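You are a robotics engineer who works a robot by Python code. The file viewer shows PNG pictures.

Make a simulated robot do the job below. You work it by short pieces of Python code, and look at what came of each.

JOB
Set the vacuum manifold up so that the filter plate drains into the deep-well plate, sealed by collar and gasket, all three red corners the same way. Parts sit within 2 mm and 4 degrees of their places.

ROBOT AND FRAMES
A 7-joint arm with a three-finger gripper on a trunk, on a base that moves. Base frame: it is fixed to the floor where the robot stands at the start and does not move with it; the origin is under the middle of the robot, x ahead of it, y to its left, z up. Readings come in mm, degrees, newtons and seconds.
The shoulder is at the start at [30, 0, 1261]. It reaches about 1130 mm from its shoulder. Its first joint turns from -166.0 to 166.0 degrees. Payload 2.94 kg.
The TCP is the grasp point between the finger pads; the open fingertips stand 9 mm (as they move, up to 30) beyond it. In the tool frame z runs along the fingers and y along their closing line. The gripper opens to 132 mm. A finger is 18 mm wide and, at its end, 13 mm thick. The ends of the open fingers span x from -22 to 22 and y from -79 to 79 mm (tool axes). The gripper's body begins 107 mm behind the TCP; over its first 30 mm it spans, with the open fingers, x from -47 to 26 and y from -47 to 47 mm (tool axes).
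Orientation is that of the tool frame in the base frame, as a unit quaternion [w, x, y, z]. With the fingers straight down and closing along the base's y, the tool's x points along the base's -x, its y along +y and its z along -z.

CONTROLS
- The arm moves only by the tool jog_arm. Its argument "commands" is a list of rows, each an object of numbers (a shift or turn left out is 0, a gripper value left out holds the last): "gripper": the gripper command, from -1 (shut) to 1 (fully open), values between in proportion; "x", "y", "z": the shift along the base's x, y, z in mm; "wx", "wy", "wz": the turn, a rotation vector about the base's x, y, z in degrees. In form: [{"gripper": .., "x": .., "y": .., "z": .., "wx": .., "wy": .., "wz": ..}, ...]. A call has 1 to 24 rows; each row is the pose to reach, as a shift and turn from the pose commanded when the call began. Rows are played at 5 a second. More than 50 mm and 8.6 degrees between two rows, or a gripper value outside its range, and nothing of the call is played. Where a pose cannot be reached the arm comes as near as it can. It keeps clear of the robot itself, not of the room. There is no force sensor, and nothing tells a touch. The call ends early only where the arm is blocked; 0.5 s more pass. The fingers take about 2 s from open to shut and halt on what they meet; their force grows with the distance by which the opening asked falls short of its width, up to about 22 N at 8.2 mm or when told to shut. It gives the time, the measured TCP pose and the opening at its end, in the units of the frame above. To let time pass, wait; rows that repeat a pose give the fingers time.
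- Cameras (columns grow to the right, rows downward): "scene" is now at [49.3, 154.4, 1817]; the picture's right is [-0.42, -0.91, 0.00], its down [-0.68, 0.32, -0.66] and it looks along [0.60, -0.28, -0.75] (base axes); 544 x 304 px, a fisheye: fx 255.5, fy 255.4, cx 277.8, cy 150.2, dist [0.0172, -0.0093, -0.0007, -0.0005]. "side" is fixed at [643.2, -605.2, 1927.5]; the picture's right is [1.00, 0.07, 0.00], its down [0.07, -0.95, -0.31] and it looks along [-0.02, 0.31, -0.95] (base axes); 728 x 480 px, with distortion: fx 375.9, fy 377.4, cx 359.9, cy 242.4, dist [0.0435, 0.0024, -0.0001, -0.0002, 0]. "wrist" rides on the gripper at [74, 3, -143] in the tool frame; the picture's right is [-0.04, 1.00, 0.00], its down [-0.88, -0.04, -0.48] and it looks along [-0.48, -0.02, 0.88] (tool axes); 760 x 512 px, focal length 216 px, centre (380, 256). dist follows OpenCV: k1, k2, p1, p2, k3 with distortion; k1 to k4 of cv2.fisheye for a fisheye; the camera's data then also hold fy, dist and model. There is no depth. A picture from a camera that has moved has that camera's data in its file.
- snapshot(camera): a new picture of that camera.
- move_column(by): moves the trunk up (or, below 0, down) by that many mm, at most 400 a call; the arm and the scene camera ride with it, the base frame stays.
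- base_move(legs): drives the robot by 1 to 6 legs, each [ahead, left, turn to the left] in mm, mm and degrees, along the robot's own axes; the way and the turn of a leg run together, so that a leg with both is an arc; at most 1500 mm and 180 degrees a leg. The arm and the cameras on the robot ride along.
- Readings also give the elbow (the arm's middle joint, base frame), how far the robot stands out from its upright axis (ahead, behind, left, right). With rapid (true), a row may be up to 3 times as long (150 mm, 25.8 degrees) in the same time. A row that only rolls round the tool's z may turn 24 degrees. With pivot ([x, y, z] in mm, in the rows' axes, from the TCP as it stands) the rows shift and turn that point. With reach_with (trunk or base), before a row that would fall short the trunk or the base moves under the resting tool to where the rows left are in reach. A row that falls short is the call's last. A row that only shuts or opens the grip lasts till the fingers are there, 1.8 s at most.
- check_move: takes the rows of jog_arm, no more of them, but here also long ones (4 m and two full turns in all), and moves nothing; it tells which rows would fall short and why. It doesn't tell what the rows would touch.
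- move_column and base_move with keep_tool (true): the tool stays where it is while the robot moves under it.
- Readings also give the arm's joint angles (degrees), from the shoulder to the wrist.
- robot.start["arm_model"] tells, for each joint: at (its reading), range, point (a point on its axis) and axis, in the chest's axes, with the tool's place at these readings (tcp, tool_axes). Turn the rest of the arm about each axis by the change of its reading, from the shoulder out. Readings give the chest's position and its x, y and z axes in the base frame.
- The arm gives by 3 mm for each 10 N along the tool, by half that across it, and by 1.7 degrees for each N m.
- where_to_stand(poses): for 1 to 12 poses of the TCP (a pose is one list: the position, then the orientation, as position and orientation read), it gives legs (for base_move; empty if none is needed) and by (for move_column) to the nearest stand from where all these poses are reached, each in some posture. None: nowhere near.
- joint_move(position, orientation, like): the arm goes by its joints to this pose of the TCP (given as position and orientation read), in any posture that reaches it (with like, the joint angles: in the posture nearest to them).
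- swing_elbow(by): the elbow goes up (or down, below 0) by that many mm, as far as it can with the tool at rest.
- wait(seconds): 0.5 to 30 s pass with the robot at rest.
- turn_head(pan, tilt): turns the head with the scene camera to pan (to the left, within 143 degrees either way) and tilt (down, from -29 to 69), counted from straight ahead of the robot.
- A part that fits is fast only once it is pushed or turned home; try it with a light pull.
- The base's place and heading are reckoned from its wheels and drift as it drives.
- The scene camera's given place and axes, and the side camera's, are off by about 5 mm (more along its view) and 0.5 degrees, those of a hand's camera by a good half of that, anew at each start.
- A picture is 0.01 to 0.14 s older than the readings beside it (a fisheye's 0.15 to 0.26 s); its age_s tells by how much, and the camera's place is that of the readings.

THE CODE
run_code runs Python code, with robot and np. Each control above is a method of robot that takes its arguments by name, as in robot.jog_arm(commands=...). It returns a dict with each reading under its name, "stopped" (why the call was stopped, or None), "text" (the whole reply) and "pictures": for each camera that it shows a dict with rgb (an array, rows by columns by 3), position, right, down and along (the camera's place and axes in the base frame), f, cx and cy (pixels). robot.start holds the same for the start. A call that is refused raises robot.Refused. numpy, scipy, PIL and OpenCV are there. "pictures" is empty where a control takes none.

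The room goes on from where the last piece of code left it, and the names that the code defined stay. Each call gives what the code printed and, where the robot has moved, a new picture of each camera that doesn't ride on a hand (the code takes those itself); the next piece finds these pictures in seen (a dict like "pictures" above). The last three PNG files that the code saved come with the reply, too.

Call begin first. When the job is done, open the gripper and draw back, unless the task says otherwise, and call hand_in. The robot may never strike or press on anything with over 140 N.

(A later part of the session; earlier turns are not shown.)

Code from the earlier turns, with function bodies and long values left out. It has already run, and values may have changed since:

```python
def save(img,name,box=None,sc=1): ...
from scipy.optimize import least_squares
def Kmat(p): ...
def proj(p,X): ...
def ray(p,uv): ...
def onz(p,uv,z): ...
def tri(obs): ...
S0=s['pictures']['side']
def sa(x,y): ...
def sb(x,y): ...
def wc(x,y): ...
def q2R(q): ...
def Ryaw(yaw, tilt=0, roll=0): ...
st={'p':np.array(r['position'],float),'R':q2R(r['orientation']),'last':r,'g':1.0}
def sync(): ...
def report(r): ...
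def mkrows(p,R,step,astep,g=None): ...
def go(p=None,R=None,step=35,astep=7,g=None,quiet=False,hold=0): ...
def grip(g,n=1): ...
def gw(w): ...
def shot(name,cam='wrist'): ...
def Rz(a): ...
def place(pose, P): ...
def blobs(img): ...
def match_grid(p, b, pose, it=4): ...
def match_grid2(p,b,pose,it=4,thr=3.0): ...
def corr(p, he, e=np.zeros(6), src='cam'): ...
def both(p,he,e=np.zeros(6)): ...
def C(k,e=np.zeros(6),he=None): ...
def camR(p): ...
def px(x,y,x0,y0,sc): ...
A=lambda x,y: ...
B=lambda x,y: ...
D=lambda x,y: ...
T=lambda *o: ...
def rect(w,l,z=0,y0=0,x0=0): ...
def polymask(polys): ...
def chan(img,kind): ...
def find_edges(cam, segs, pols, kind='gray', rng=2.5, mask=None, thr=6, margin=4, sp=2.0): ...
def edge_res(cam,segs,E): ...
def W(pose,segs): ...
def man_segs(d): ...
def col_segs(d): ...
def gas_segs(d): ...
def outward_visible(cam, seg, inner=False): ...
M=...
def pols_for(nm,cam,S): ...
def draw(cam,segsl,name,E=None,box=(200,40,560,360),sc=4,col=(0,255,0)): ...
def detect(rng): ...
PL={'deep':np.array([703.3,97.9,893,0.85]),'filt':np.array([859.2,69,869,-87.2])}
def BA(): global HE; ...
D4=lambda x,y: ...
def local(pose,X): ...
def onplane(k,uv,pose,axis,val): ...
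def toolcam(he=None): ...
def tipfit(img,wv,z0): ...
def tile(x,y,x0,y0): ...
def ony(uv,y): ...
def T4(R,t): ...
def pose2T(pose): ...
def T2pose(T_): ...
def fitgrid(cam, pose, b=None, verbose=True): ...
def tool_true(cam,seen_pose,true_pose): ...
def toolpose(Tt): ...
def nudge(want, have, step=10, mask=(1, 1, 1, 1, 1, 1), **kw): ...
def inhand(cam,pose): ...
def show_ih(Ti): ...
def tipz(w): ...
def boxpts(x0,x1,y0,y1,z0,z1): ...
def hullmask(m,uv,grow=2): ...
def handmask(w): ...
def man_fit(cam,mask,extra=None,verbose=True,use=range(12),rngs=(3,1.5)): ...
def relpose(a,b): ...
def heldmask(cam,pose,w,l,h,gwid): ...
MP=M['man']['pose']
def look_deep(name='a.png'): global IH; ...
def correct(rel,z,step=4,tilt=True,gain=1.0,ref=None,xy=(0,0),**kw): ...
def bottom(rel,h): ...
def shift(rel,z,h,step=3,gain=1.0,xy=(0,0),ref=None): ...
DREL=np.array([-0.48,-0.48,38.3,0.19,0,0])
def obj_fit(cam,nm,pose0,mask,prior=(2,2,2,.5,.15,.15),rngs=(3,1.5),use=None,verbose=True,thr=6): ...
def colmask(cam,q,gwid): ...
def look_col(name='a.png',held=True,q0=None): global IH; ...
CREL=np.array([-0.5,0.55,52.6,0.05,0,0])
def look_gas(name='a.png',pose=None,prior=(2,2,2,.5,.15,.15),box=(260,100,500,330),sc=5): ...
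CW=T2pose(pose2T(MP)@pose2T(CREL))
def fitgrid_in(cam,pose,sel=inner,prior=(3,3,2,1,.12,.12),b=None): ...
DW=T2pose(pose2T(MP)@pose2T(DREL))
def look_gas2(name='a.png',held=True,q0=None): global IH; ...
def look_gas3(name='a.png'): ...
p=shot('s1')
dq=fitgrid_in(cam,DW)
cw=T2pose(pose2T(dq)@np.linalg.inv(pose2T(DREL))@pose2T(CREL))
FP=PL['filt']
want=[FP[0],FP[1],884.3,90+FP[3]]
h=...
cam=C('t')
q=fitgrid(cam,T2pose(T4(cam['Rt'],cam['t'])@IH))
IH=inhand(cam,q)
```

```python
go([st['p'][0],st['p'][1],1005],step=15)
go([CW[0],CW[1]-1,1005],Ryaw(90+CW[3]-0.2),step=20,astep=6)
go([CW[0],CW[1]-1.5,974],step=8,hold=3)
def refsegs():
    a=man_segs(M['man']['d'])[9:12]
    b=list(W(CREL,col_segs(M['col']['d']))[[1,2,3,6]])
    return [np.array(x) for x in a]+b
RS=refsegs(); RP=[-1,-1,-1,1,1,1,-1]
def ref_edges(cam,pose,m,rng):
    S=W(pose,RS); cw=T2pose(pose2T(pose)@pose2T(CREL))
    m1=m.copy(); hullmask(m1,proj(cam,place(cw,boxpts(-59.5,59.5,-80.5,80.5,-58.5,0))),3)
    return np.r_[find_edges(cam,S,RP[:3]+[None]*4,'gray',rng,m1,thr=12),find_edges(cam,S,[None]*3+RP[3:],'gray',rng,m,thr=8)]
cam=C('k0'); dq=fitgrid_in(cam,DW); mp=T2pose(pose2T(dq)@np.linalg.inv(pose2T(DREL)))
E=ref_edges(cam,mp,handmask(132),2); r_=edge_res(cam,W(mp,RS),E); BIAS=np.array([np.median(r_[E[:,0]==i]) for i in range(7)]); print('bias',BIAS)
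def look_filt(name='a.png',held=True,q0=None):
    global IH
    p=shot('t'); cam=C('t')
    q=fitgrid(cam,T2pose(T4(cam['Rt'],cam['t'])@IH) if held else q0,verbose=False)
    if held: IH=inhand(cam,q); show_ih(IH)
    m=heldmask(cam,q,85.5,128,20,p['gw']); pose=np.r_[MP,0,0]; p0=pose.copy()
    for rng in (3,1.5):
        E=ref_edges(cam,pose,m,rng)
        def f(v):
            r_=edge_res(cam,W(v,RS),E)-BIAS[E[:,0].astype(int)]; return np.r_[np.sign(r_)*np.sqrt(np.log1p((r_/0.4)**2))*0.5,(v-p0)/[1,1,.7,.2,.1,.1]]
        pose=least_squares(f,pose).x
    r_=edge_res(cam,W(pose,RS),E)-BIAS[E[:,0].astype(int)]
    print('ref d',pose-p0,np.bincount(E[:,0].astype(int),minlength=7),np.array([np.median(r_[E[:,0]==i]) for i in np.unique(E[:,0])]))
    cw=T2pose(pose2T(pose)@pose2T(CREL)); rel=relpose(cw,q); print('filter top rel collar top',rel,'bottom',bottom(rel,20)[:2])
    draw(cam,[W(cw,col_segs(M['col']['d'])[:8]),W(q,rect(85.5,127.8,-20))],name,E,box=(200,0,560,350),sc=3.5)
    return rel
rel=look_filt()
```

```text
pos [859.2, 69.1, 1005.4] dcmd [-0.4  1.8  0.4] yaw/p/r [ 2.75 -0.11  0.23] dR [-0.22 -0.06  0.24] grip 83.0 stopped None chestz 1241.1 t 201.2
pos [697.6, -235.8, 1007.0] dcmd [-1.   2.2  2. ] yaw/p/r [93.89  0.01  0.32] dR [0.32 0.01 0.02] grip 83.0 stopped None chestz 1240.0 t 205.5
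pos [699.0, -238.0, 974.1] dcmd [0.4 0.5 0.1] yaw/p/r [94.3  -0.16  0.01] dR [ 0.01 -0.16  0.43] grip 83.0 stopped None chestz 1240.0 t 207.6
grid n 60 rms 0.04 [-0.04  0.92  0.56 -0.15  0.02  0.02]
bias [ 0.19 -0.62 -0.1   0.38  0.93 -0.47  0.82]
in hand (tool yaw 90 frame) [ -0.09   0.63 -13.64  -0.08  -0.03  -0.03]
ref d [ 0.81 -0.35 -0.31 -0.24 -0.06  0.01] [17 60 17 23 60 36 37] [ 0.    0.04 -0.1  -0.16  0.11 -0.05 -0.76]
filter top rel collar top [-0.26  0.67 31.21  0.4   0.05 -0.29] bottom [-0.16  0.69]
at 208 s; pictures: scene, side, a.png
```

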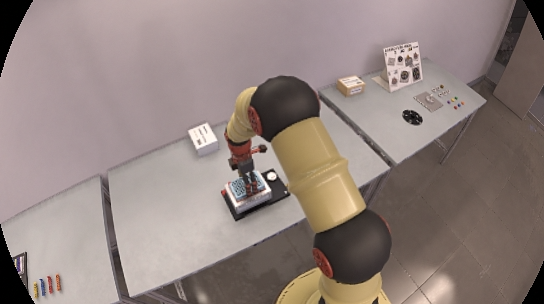

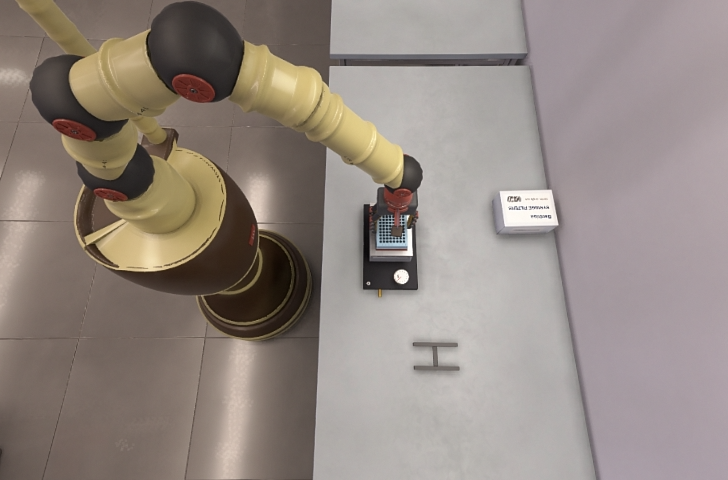

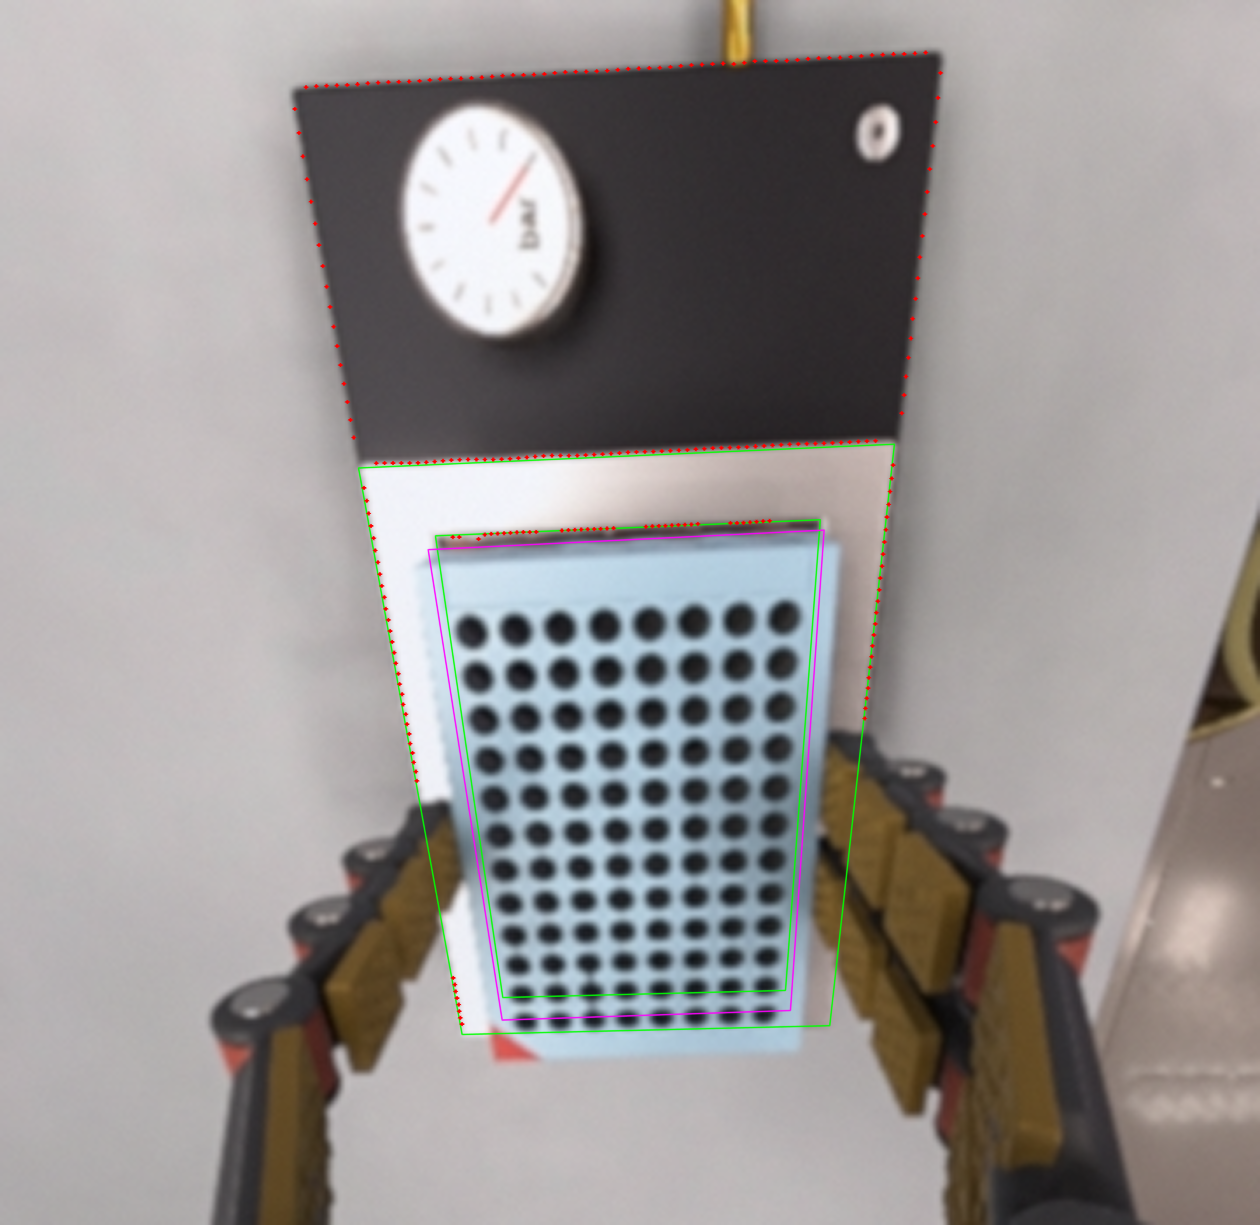

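```python
TGT=(0.1,-0.3)
correct(rel,22.5,step=3,tilt=False,gain=0.85,ref=CW,hold=3,xy=TGT); rel=look_filt()
for i in range(4):
    b=bottom(rel,20)
    if abs(b[0]-TGT[0])<0.3 and abs(b[1]-TGT[1])<0.3: break
    shift(rel,22,20,gain=0.6,ref=CW,xy=TGT); rel=look_filt()
```

```text
pos [698.5, -238.4, 965.3] dcmd [-0.5  0.9  0. ] yaw/p/r [93.97 -0.32  0.01] dR [ 0.01 -0.32  0.44] grip 83.0 stopped None chestz 1240.1 t 208.9
in hand (tool yaw 90 frame) [ -0.09   0.63 -13.66  -0.07  -0.02  -0.02]
ref d [ 0.09  0.67  0.39 -0.15  0.01 -0.02] [17 60 17 22 58 36  0] [ 0.06  0.    0.02  0.01 -0.    0.02]
filter top rel collar top [-0.12  0.4  22.7  -0.08  0.03 -0.31] bottom [-0.01  0.41]
pos [698.6, -238.4, 965.3] dcmd [-0.5  1.4  0.7] yaw/p/r [93.97 -0.32  0.01] dR [ 0.01 -0.32  0.44] grip 83.0 stopped None chestz 1240.0 t 209.8
in hand (tool yaw 90 frame) [ -0.09   0.62 -13.64  -0.08  -0.04  -0.04]
ref d [-0.13  1.18  0.42 -0.15  0.01 -0.02] [17 60 17 21 60 37  0] [ 0.05 -0.01  0.02  0.03  0.01  0.03]
filter top rel collar top [ 0.17 -0.12 22.68 -0.09 -0.   -0.32] bottom [ 0.29 -0.12]
at 210 s; pictures: scene, side, a.png
```

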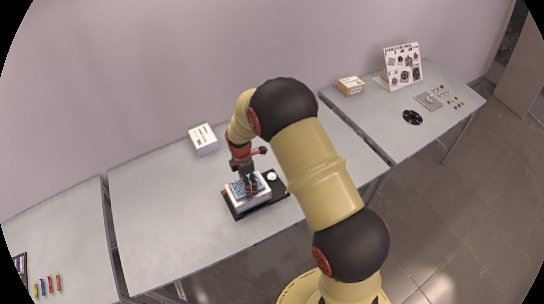

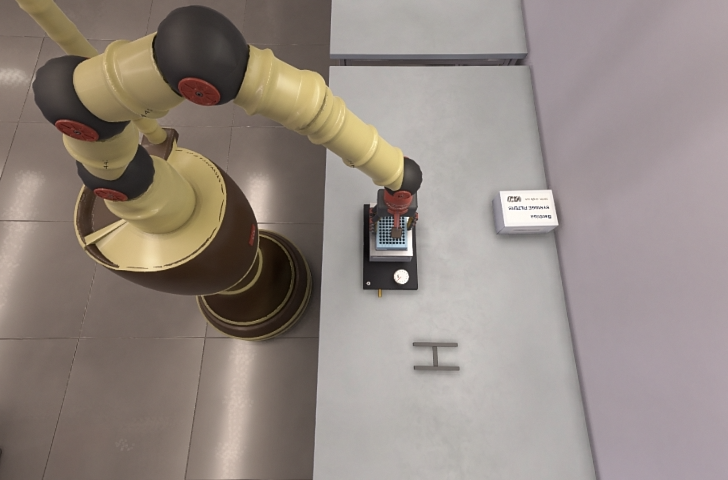

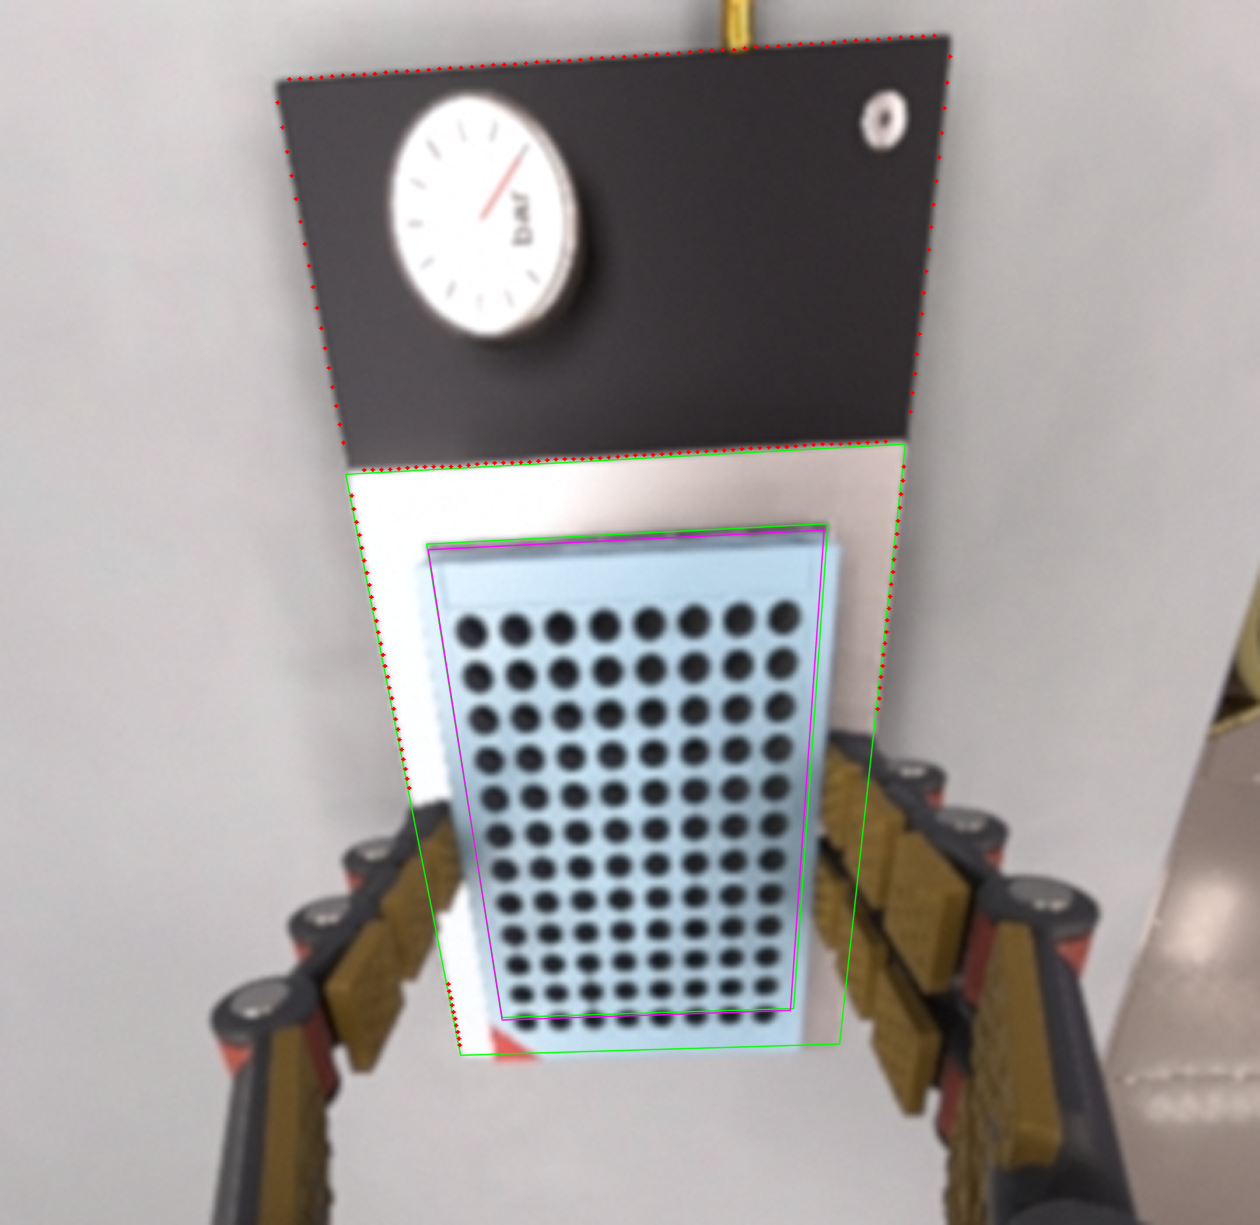

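```python
go(st['p']+[-0.1,0,-4.2],step=1.4,hold=2); rel=look_filt()
if rel[2]<19.3:
    go(st['p']+[0,0,-2.5],step=1.3,hold=2); rel=look_filt()
    go(st['p']+[0,0,-1.5],step=1.5,hold=2); rel=look_filt()
```

```text
pos [698.2, -238.6, 961.4] dcmd [-0.8  1.2  1. ] yaw/p/r [93.97 -0.32  0.01] dR [ 0.01 -0.32  0.44] grip 83.0 stopped None chestz 1240.0 t 211.1
in hand (tool yaw 90 frame) [ -0.09   0.62 -13.63  -0.08  -0.05  -0.02]
ref d [-0.03  0.48  0.45 -0.07 -0.   -0.04] [17 60 17 21 60 35  0] [ 0.02 -0.    0.04  0.04  0.01  0.01]
filter top rel collar top [-0.53 -0.62 18.38 -0.08 -0.04 -0.32] bottom [-0.41 -0.64]
pos [697.5, -236.5, 958.7] dcmd [-1.5  3.3  0.8] yaw/p/r [93.97 -0.16  0.17] dR [ 0.17 -0.16  0.44] grip 83.0 stopped None chestz 1240.1 t 212.0
in hand (tool yaw 90 frame) [ -0.09   0.62 -13.63  -0.08  -0.04  -0.03]
ref d [-0.37  0.93 -0.05 -0.12  0.01  0.02] [17 49 17 21 60 36  0] [ 0.1  -0.01 -0.02 -0.05  0.01  0.03]
filter top rel collar top [-0.2  -0.01 15.66 -0.09  0.06 -0.22] bottom [-0.12  0.01]
pos [697.7, -236.6, 958.6] dcmd [-1.3  3.2  2.2] yaw/p/r [93.89  0.08  0.08] dR [0.08 0.08 0.36] grip 83.0 stopped None chestz 1241.2 t 212.7
in hand (tool yaw 90 frame) [ -0.1    0.62 -13.63  -0.08  -0.04  -0.03]
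ref d [-0.15  0.66  0.68 -0.15 -0.02  0.01] [17 50 17 21 60 36  0] [ 0.09  0.01 -0.01  0.   -0.01  0.05]
filter top rel collar top [-0.16 -0.07 15.56 -0.11  0.07 -0.04] bottom [-0.14 -0.05]
at 213 s; pictures: scene, side, a.png
```

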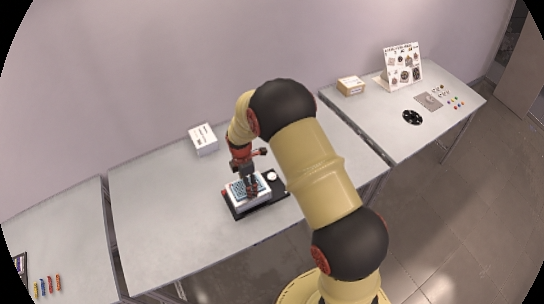

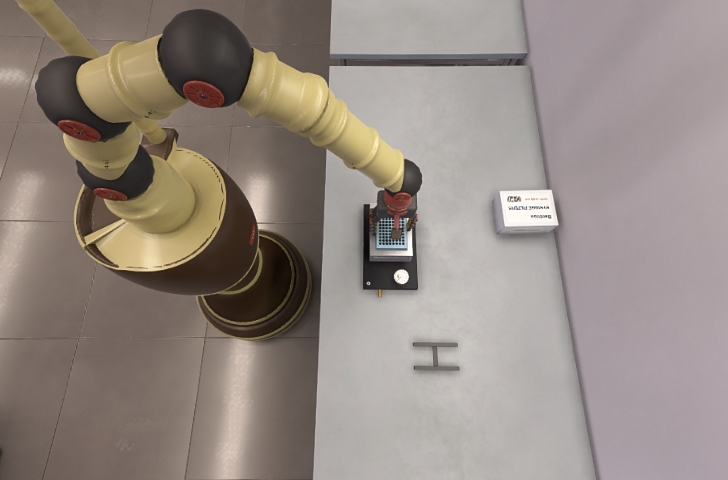

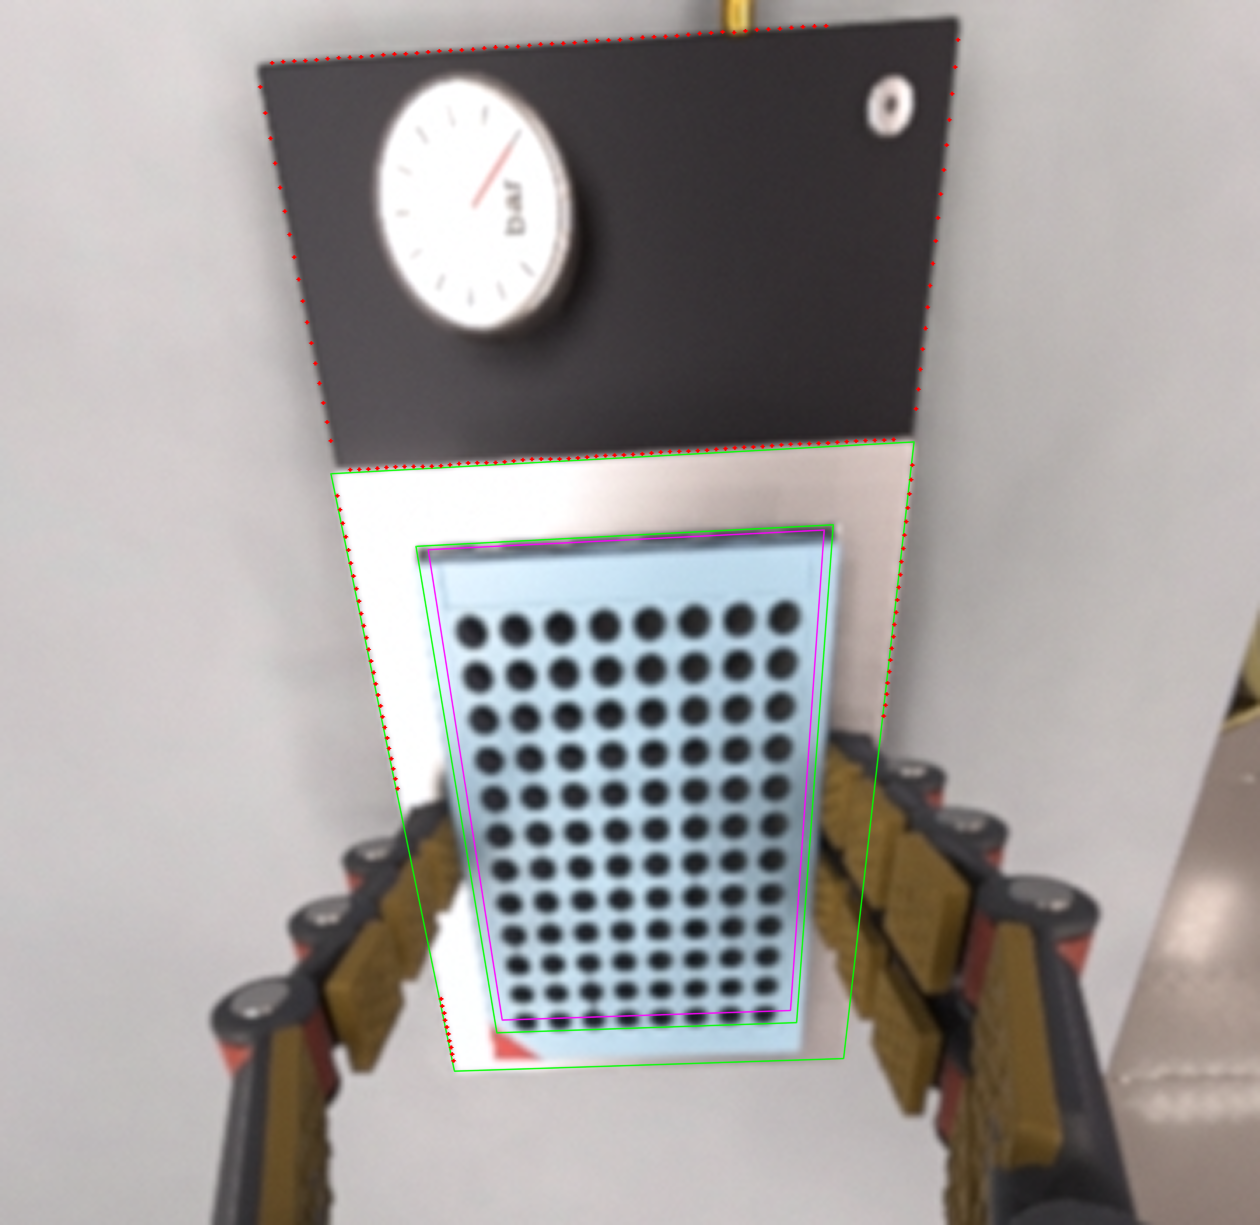

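```python
grip(gw(89)); grip(gw(108))
go(st['p']+[0,0,15],step=5,hold=2)
FQ=np.r_[CW[:2],CW[2]+15.6,CW[3]]
rel=look_filt('a.png',False,FQ)
go([CW[0],CW[1],1015],step=15,g=1)
go([CW[0]-70,CW[1],995],Ryaw(4,-25),hold=2); p=shot('e1'); save(p['rgb'],'b.png',(230,120,530,330),5)
go([CW[0],CW[1]+20,1015],Ryaw(-45))
go([CW[0],CW[1]+60,995],Ryaw(-86,-15),hold=2); p=shot('e2'); save(p['rgb'],'c.png',(250,110,510,330),5)
for k in ('e1','e2'):
    cam=C(k); q=fitgrid(cam,FQ); mp,E=man_fit(cam,colmask(cam,CW,132)|heldmask(cam,q,85.5,128,20,132)); print(k,'filter rel nest',relpose(mp,q))
```

```text
pos [698.9, -238.8, 956.7] dcmd [-0.1  1.   0.3] yaw/p/r [93.89  0.   -0.  ] dR [0.   0.   0.36] grip 89.2 stopped None chestz 1241.1 t 213.7
pos [698.8, -239.0, 956.2] dcmd [-0.2  0.8 -0.2] yaw/p/r [93.97 -0.15  0.49] dR [ 0.49 -0.15  0.44] grip 108.0 stopped None chestz 1239.1 t 214.7
pos [698.3, -239.7, 971.2] dcmd [-0.7  0.1 -0.2] yaw/p/r [93.97 -0.15  0.49] dR [ 0.49 -0.15  0.44] grip 108.0 stopped None chestz 1239.1 t 215.8
ref d [ 0.74  0.1   0.1  -0.12  0.02  0.01] [17 60 17 52 60 58  0] [ 0.03 -0.01 -0.04 -0.   -0.01  0.03]
filter top rel collar top [-0.23 -0.15 15.48 -0.11  0.07 -0.  ] bottom [-0.23 -0.12]
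pos [698.3, -236.3, 1014.2] dcmd [-0.3  0.7 -0.8] yaw/p/r [93.97  0.02  0.49] dR [0.49 0.01 0.44] grip 132.0 stopped None chestz 1239.0 t 216.9
pos [627.3, -234.6, 994.6] dcmd [-1.3  2.4 -0.4] yaw/p/r [  4.68 -25.04   1.51] dR [-0.47 -0.11  0.24] grip 132.0 stopped None chestz 1240.1 t 220.7
pos [660.4, -226.7, 1003.4] dcmd [-38.2  -9.7 -11.6] yaw/p/r [-18.61 -13.81  -2.39] dR [ -5.52 -13.02  26.55] grip 132.0 stopped None chestz 1276.9 t 223.7
pos [659.1, -187.1, 983.9] dcmd [-39.5 -10.1 -11.1] yaw/p/r [-60.56 -10.1  -26.23] dR [-13.54   0.63  27.05] grip 132.0 stopped None chestz 1276.4 t 225.7
grid n 68 rms 0.087 [ 697.97 -237.45  944.64    3.78    0.04   -0.02]
man seen d [-0.12 -0.1  -0.01 -0.01 -0.    0.01] n [ 0  0  0  0  0  0  0  0 13  0 39  2] mad 0.08 segres [ 0.01 -0.02 -0.12]
e1 filter rel nest [-1.08  0.28 68.44 -0.23  0.04 -0.03]
grid n 62 rms 0.044 [ 698.46 -237.27  944.86    3.88    0.09   -0.07]
man seen d [ 0.87 -0.18  0.52 -0.04 -0.   -0.01] n [0 0 0 0 0 0 0 0 0 0 5 6] mad 0.42 segres [0.32 0.25]
e2 filter rel nest [-1.54  0.58 68.13 -0.1   0.09 -0.07]
at 226 s; pictures: scene, side, a.png, b.png, c.png
```

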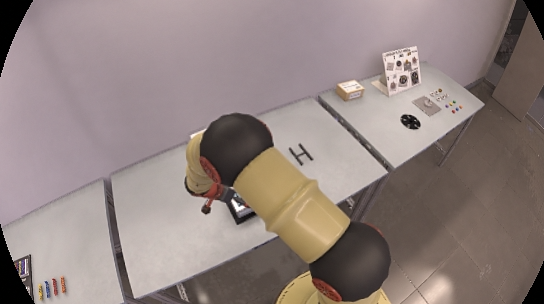

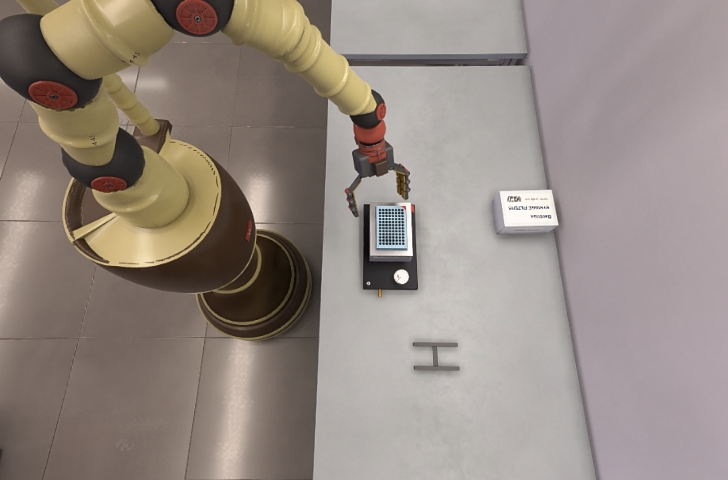

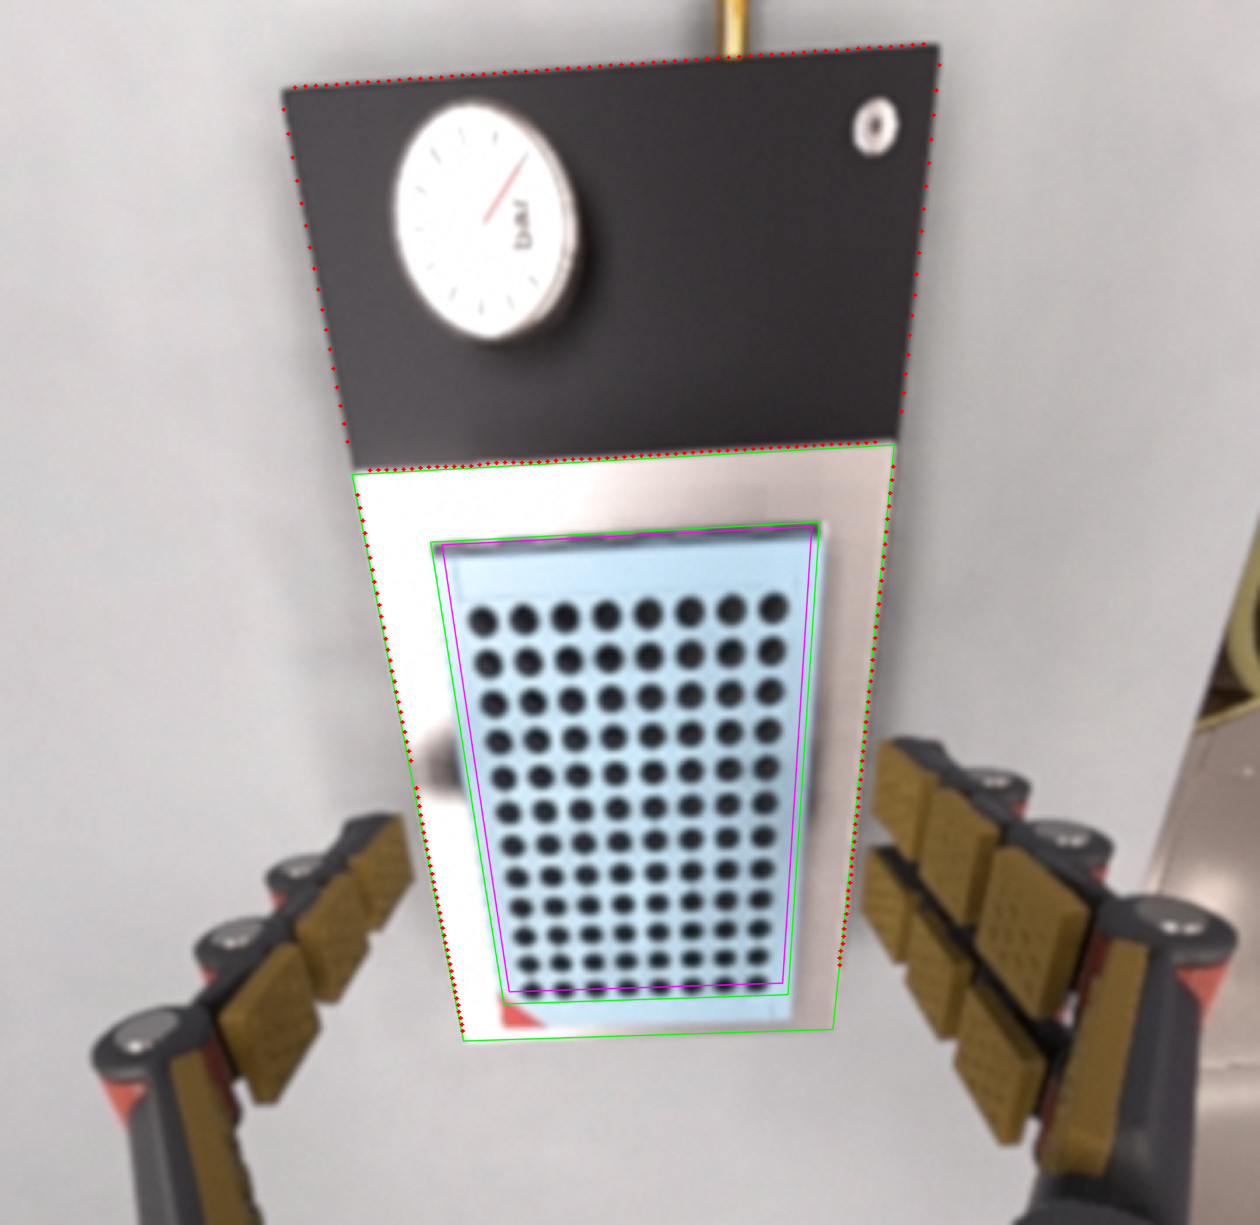

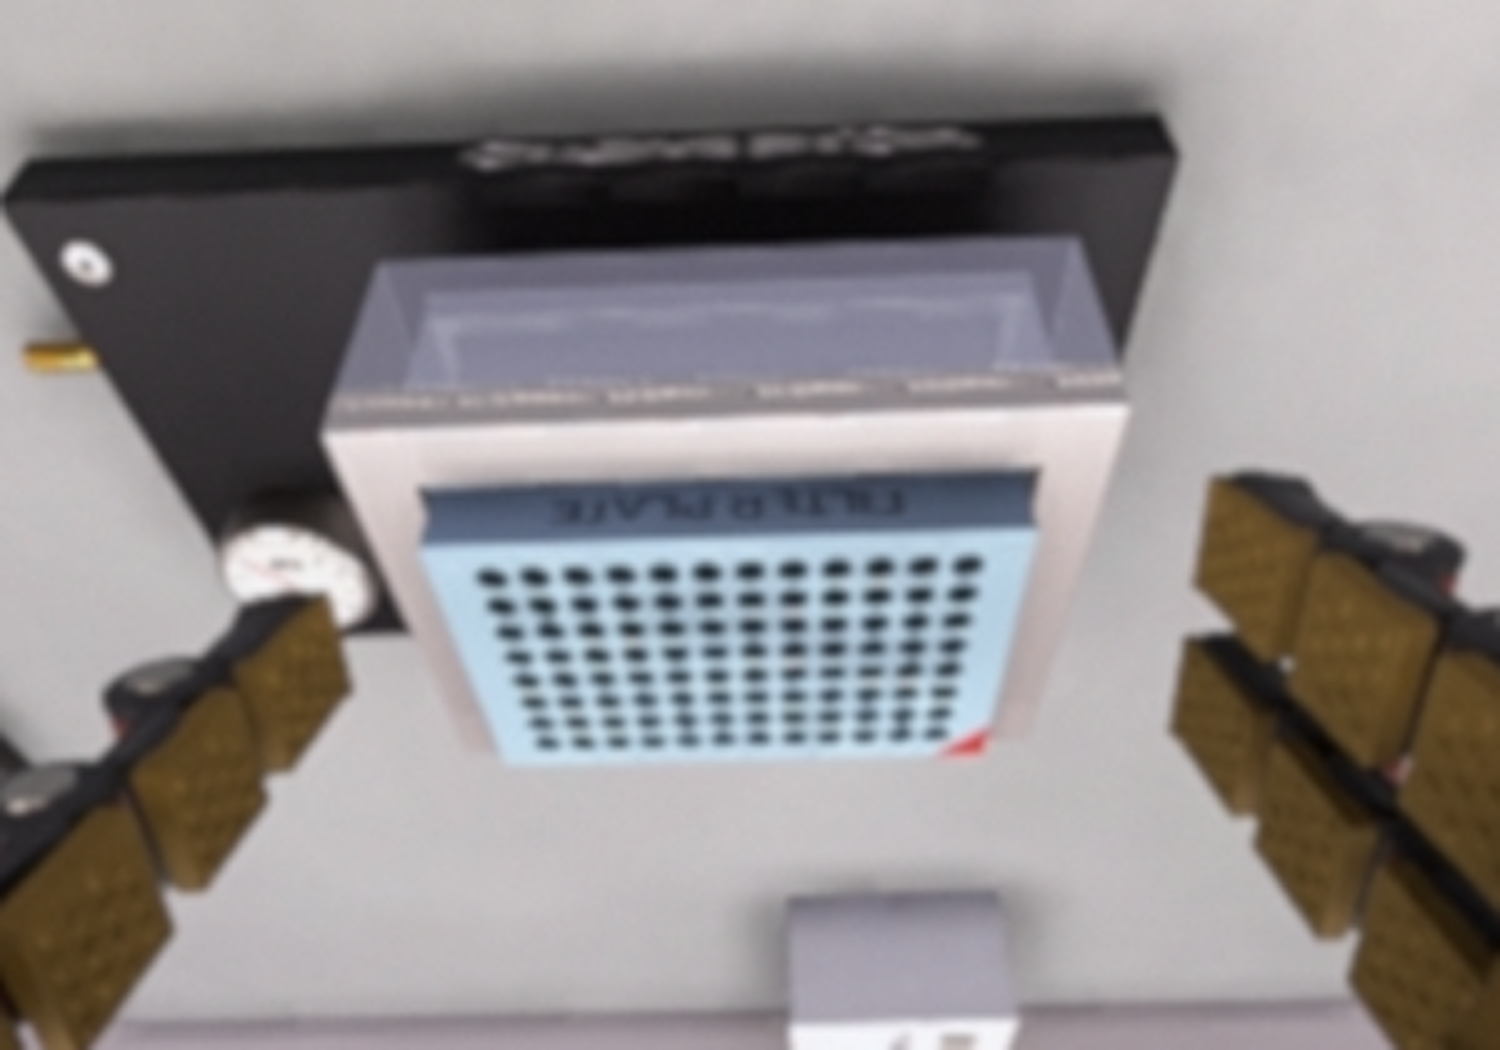

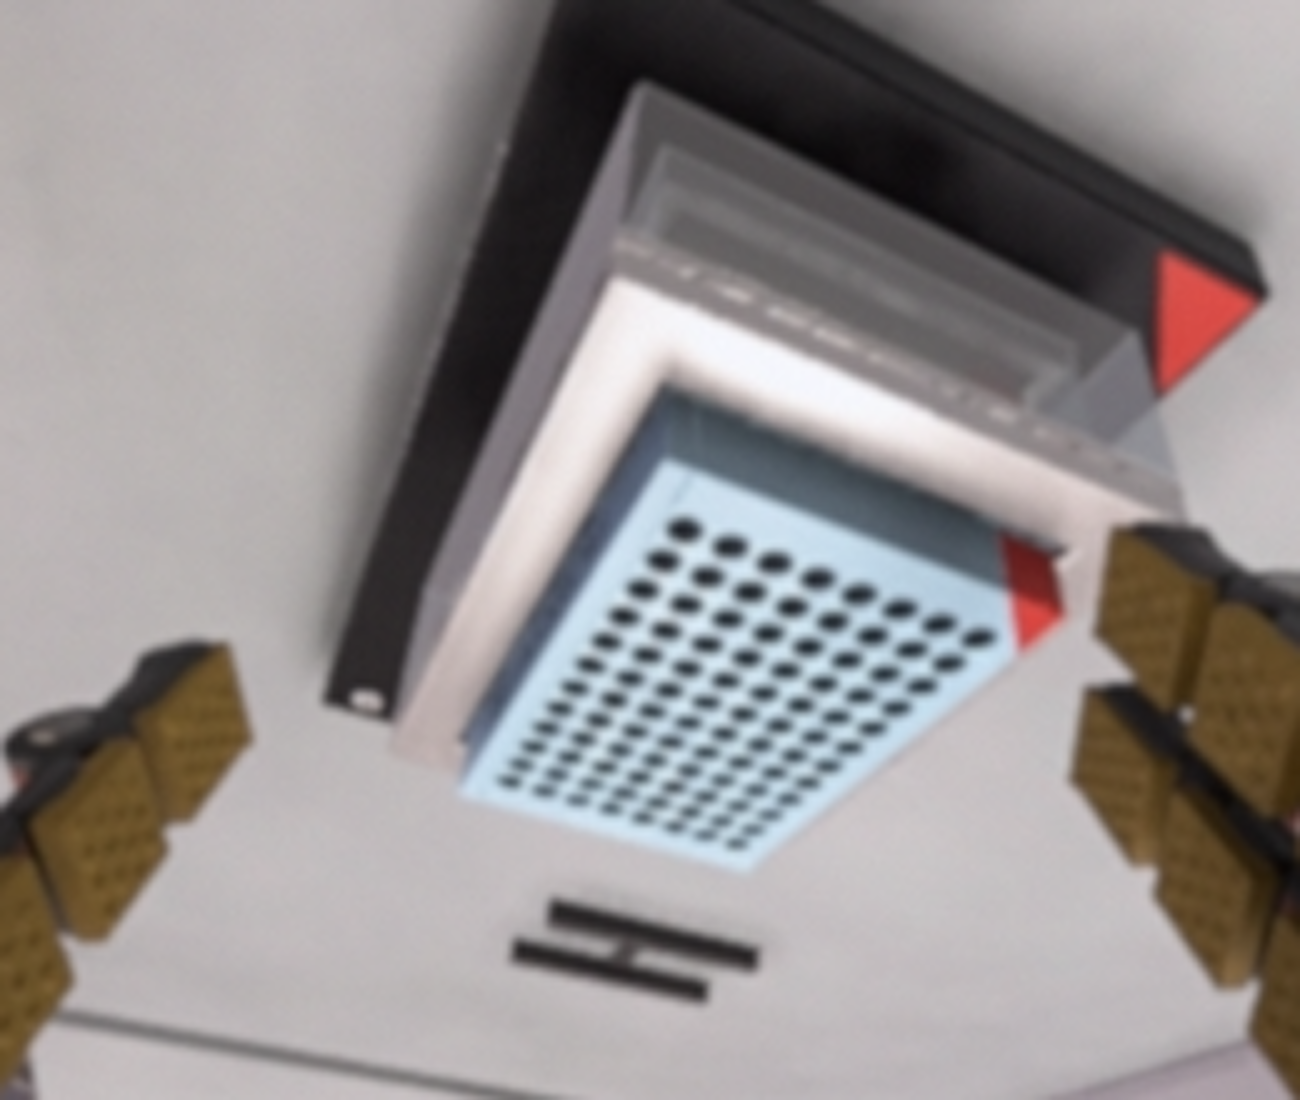

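```python
print(st['last']['text'])
sync()
go(st['p']+[0,0,70],step=15); print(st['last']['text'])
```

```text
clock: 225.7
position: [659.1, -187.1, 983.9]
orientation: [0.188, 0.472, 0.848, -0.152]
grip_width: 132.0
joint angles: [-21.9, 16.2, 46.4, 86.7, 133.5, -40.4, -61.1]
elbow: [380.1, -163.5, 1557.7]
joints allow a turn about the tool's z of: [250.0, -110.0]
trunk travel left (down, up): [-341.0, 199.0]
robot x, y, heading: [86.5, -268.8, -0.2]
stands out: [650.0, 278.0, 277.0, 270.0]
chest position: [94.1, -263.7, 1276.4]
chest axes: [[1.0, -0.0019, -0.0044], [0.0019, 1.0, -0.0021], [0.0044, 0.0021, 1.0]]
head pan, tilt: [-25.1, 48.3]
pos [659.3, -186.5, 1054.3] dcmd [0.2 0.6 0.4] yaw/p/r [-60.55 -10.04 -26.33] dR [-0.1   0.05 -0.02] grip 132.0 stopped None chestz 1276.4 t 227.7
clock: 227.7
position: [659.3, -186.5, 1054.3]
orientation: [0.188, 0.472, 0.848, -0.153]
grip_width: 132.0
joint angles: [-21.9, 11.0, 41.5, 90.7, 138.1, -44.8, -67.5]
elbow: [345.6, -177.6, 1600.4]
joints allow a turn about the tool's z of: [250.0, -100.0]
trunk travel left (down, up): [-341.0, 199.0]
robot x, y, heading: [86.5, -268.8, -0.2]
stands out: [650.0, 278.0, 278.0, 270.0]
chest position: [94.0, -263.5, 1276.4]
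chest axes: [[1.0, -0.0019, -0.0042], [0.0019, 1.0, -0.0022], [0.0043, 0.0022, 1.0]]
head pan, tilt: [-25.1, 48.3]
at 228 s; pictures: scene, side
```

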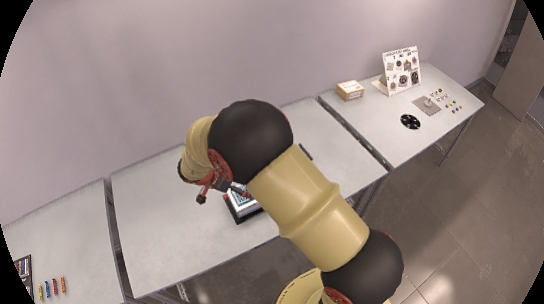

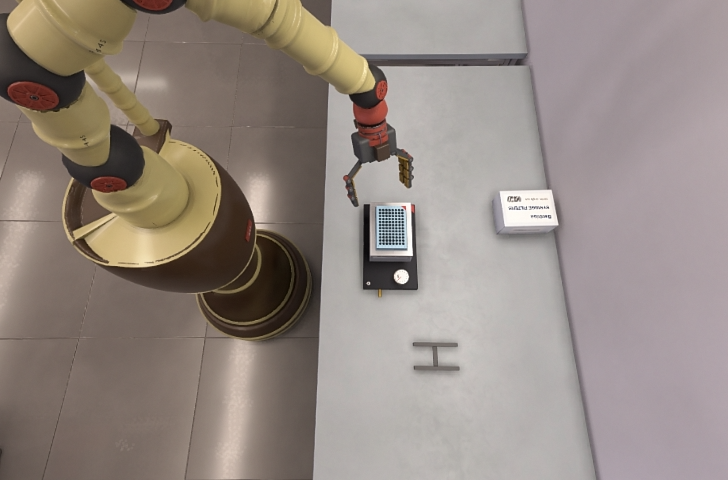

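```python
go([630,-186,1150],step=20)
Rq=Ryaw(94).as_quat(); qq=[float(Rq[3]),float(Rq[0]),float(Rq[1]),float(Rq[2])]
r=robot.joint_move(position=[660,-237,1150],orientation=qq,like=[-3.6,15,35,75,0,50,-88]); st['last']=r; print(r['text']); sync()
```

```text
pos [630.3, -184.4, 1149.1] dcmd [ 0.3  1.6 -0.9] yaw/p/r [-60.32  -9.84 -26.03] dR [0.16 0.33 0.1 ] grip 132.0 stopped None chestz 1273.1 t 229.6
clock: 234.5
position: [659.6, -238.2, 1150.4]
orientation: [0.001, 0.732, -0.682, 0.0]
grip_width: 132.0
joint angles: [-3.2, 7.3, 26.1, 95.0, 0.0, 51.4, -91.0]
elbow: [304.0, -257.2, 1645.4]
trunk travel left (down, up): [-341.0, 199.0]
robot x, y, heading: [86.5, -268.8, -0.2]
stands out: [659.0, 278.0, 275.0, 270.0]
chest position: [94.5, -266.6, 1258.5]
chest axes: [[1.0, -0.0019, -0.0042], [0.0019, 1.0, -0.0011], [0.0042, 0.0011, 1.0]]
head pan, tilt: [-25.0, 48.3]
at 235 s; pictures: scene, side
```

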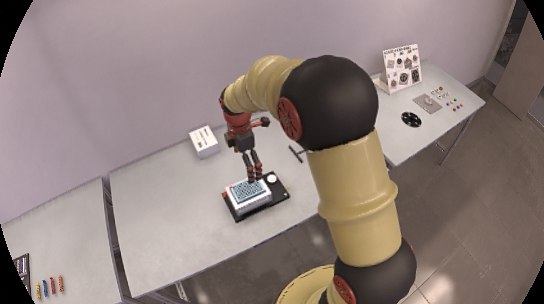

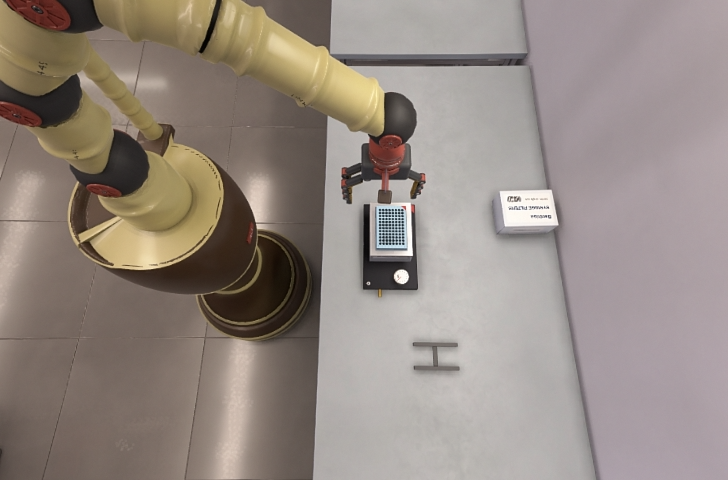

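```python
go([CW[0],CW[1],1040],Ryaw(94),step=25)
assert np.linalg.norm(np.array(st['last']['position'])-st['p'])<5
go([CW[0],CW[1],976],step=12,hold=2)
rel=look_filt('a.png',False,FQ)
print('filter rel nest',T2pose(pose2T(CREL)@pose2T(rel)),'rel deep',relpose(DREL,T2pose(pose2T(CREL)@pose2T(rel))))
go([CW[0],CW[1],1100],step=25)
go([540,-420,1150],step=30)
p=robot.snapshot(camera='side')['pictures']['side']
save(np.hstack([S0['rgb'][90:440,310:570],p['rgb'][90:440,310:570]]),'b.png',None,3)
```

```text
pos [697.8, -237.0, 1040.1] dcmd [-0.8  0.   0.1] yaw/p/r [94.05  0.16 -0.01] dR [-0.01  0.16  0.05] grip 132.0 stopped None chestz 1259.5 t 236.0
pos [699.4, -236.6, 975.5] dcmd [ 0.8  0.4 -0.5] yaw/p/r [94.05  0.08 -0.08] dR [-0.08  0.08  0.05] grip 132.0 stopped None chestz 1259.5 t 237.7
ref d [-0.12 -0.16  0.66 -0.19 -0.05 -0.  ] [17 60 17 52 60 58  0] [ 0.08  0.02  0.05 -0.01  0.02  0.01]
filter top rel collar top [-0.12 -0.12 15.8  -0.13  0.14  0.06] bottom [-0.14 -0.07]
filter rel nest [-0.62  0.43 68.4  -0.08  0.14  0.06] rel deep [-0.14  0.91 30.1  -0.27  0.14  0.06]
pos [699.3, -235.0, 1099.4] dcmd [ 0.7  2.  -0.6] yaw/p/r [94.05 -0.08 -0.08] dR [-0.08 -0.08  0.05] grip 132.0 stopped None chestz 1258.1 t 239.2
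pos [540.2, -419.2, 1150.6] dcmd [0.2 0.8 0.6] yaw/p/r [94.05  0.   -0.  ] dR [-0.   -0.    0.05] grip 132.0 stopped None chestz 1258.7 t 242.2
at 242 s; pictures: scene, side, a.png, b.png
```

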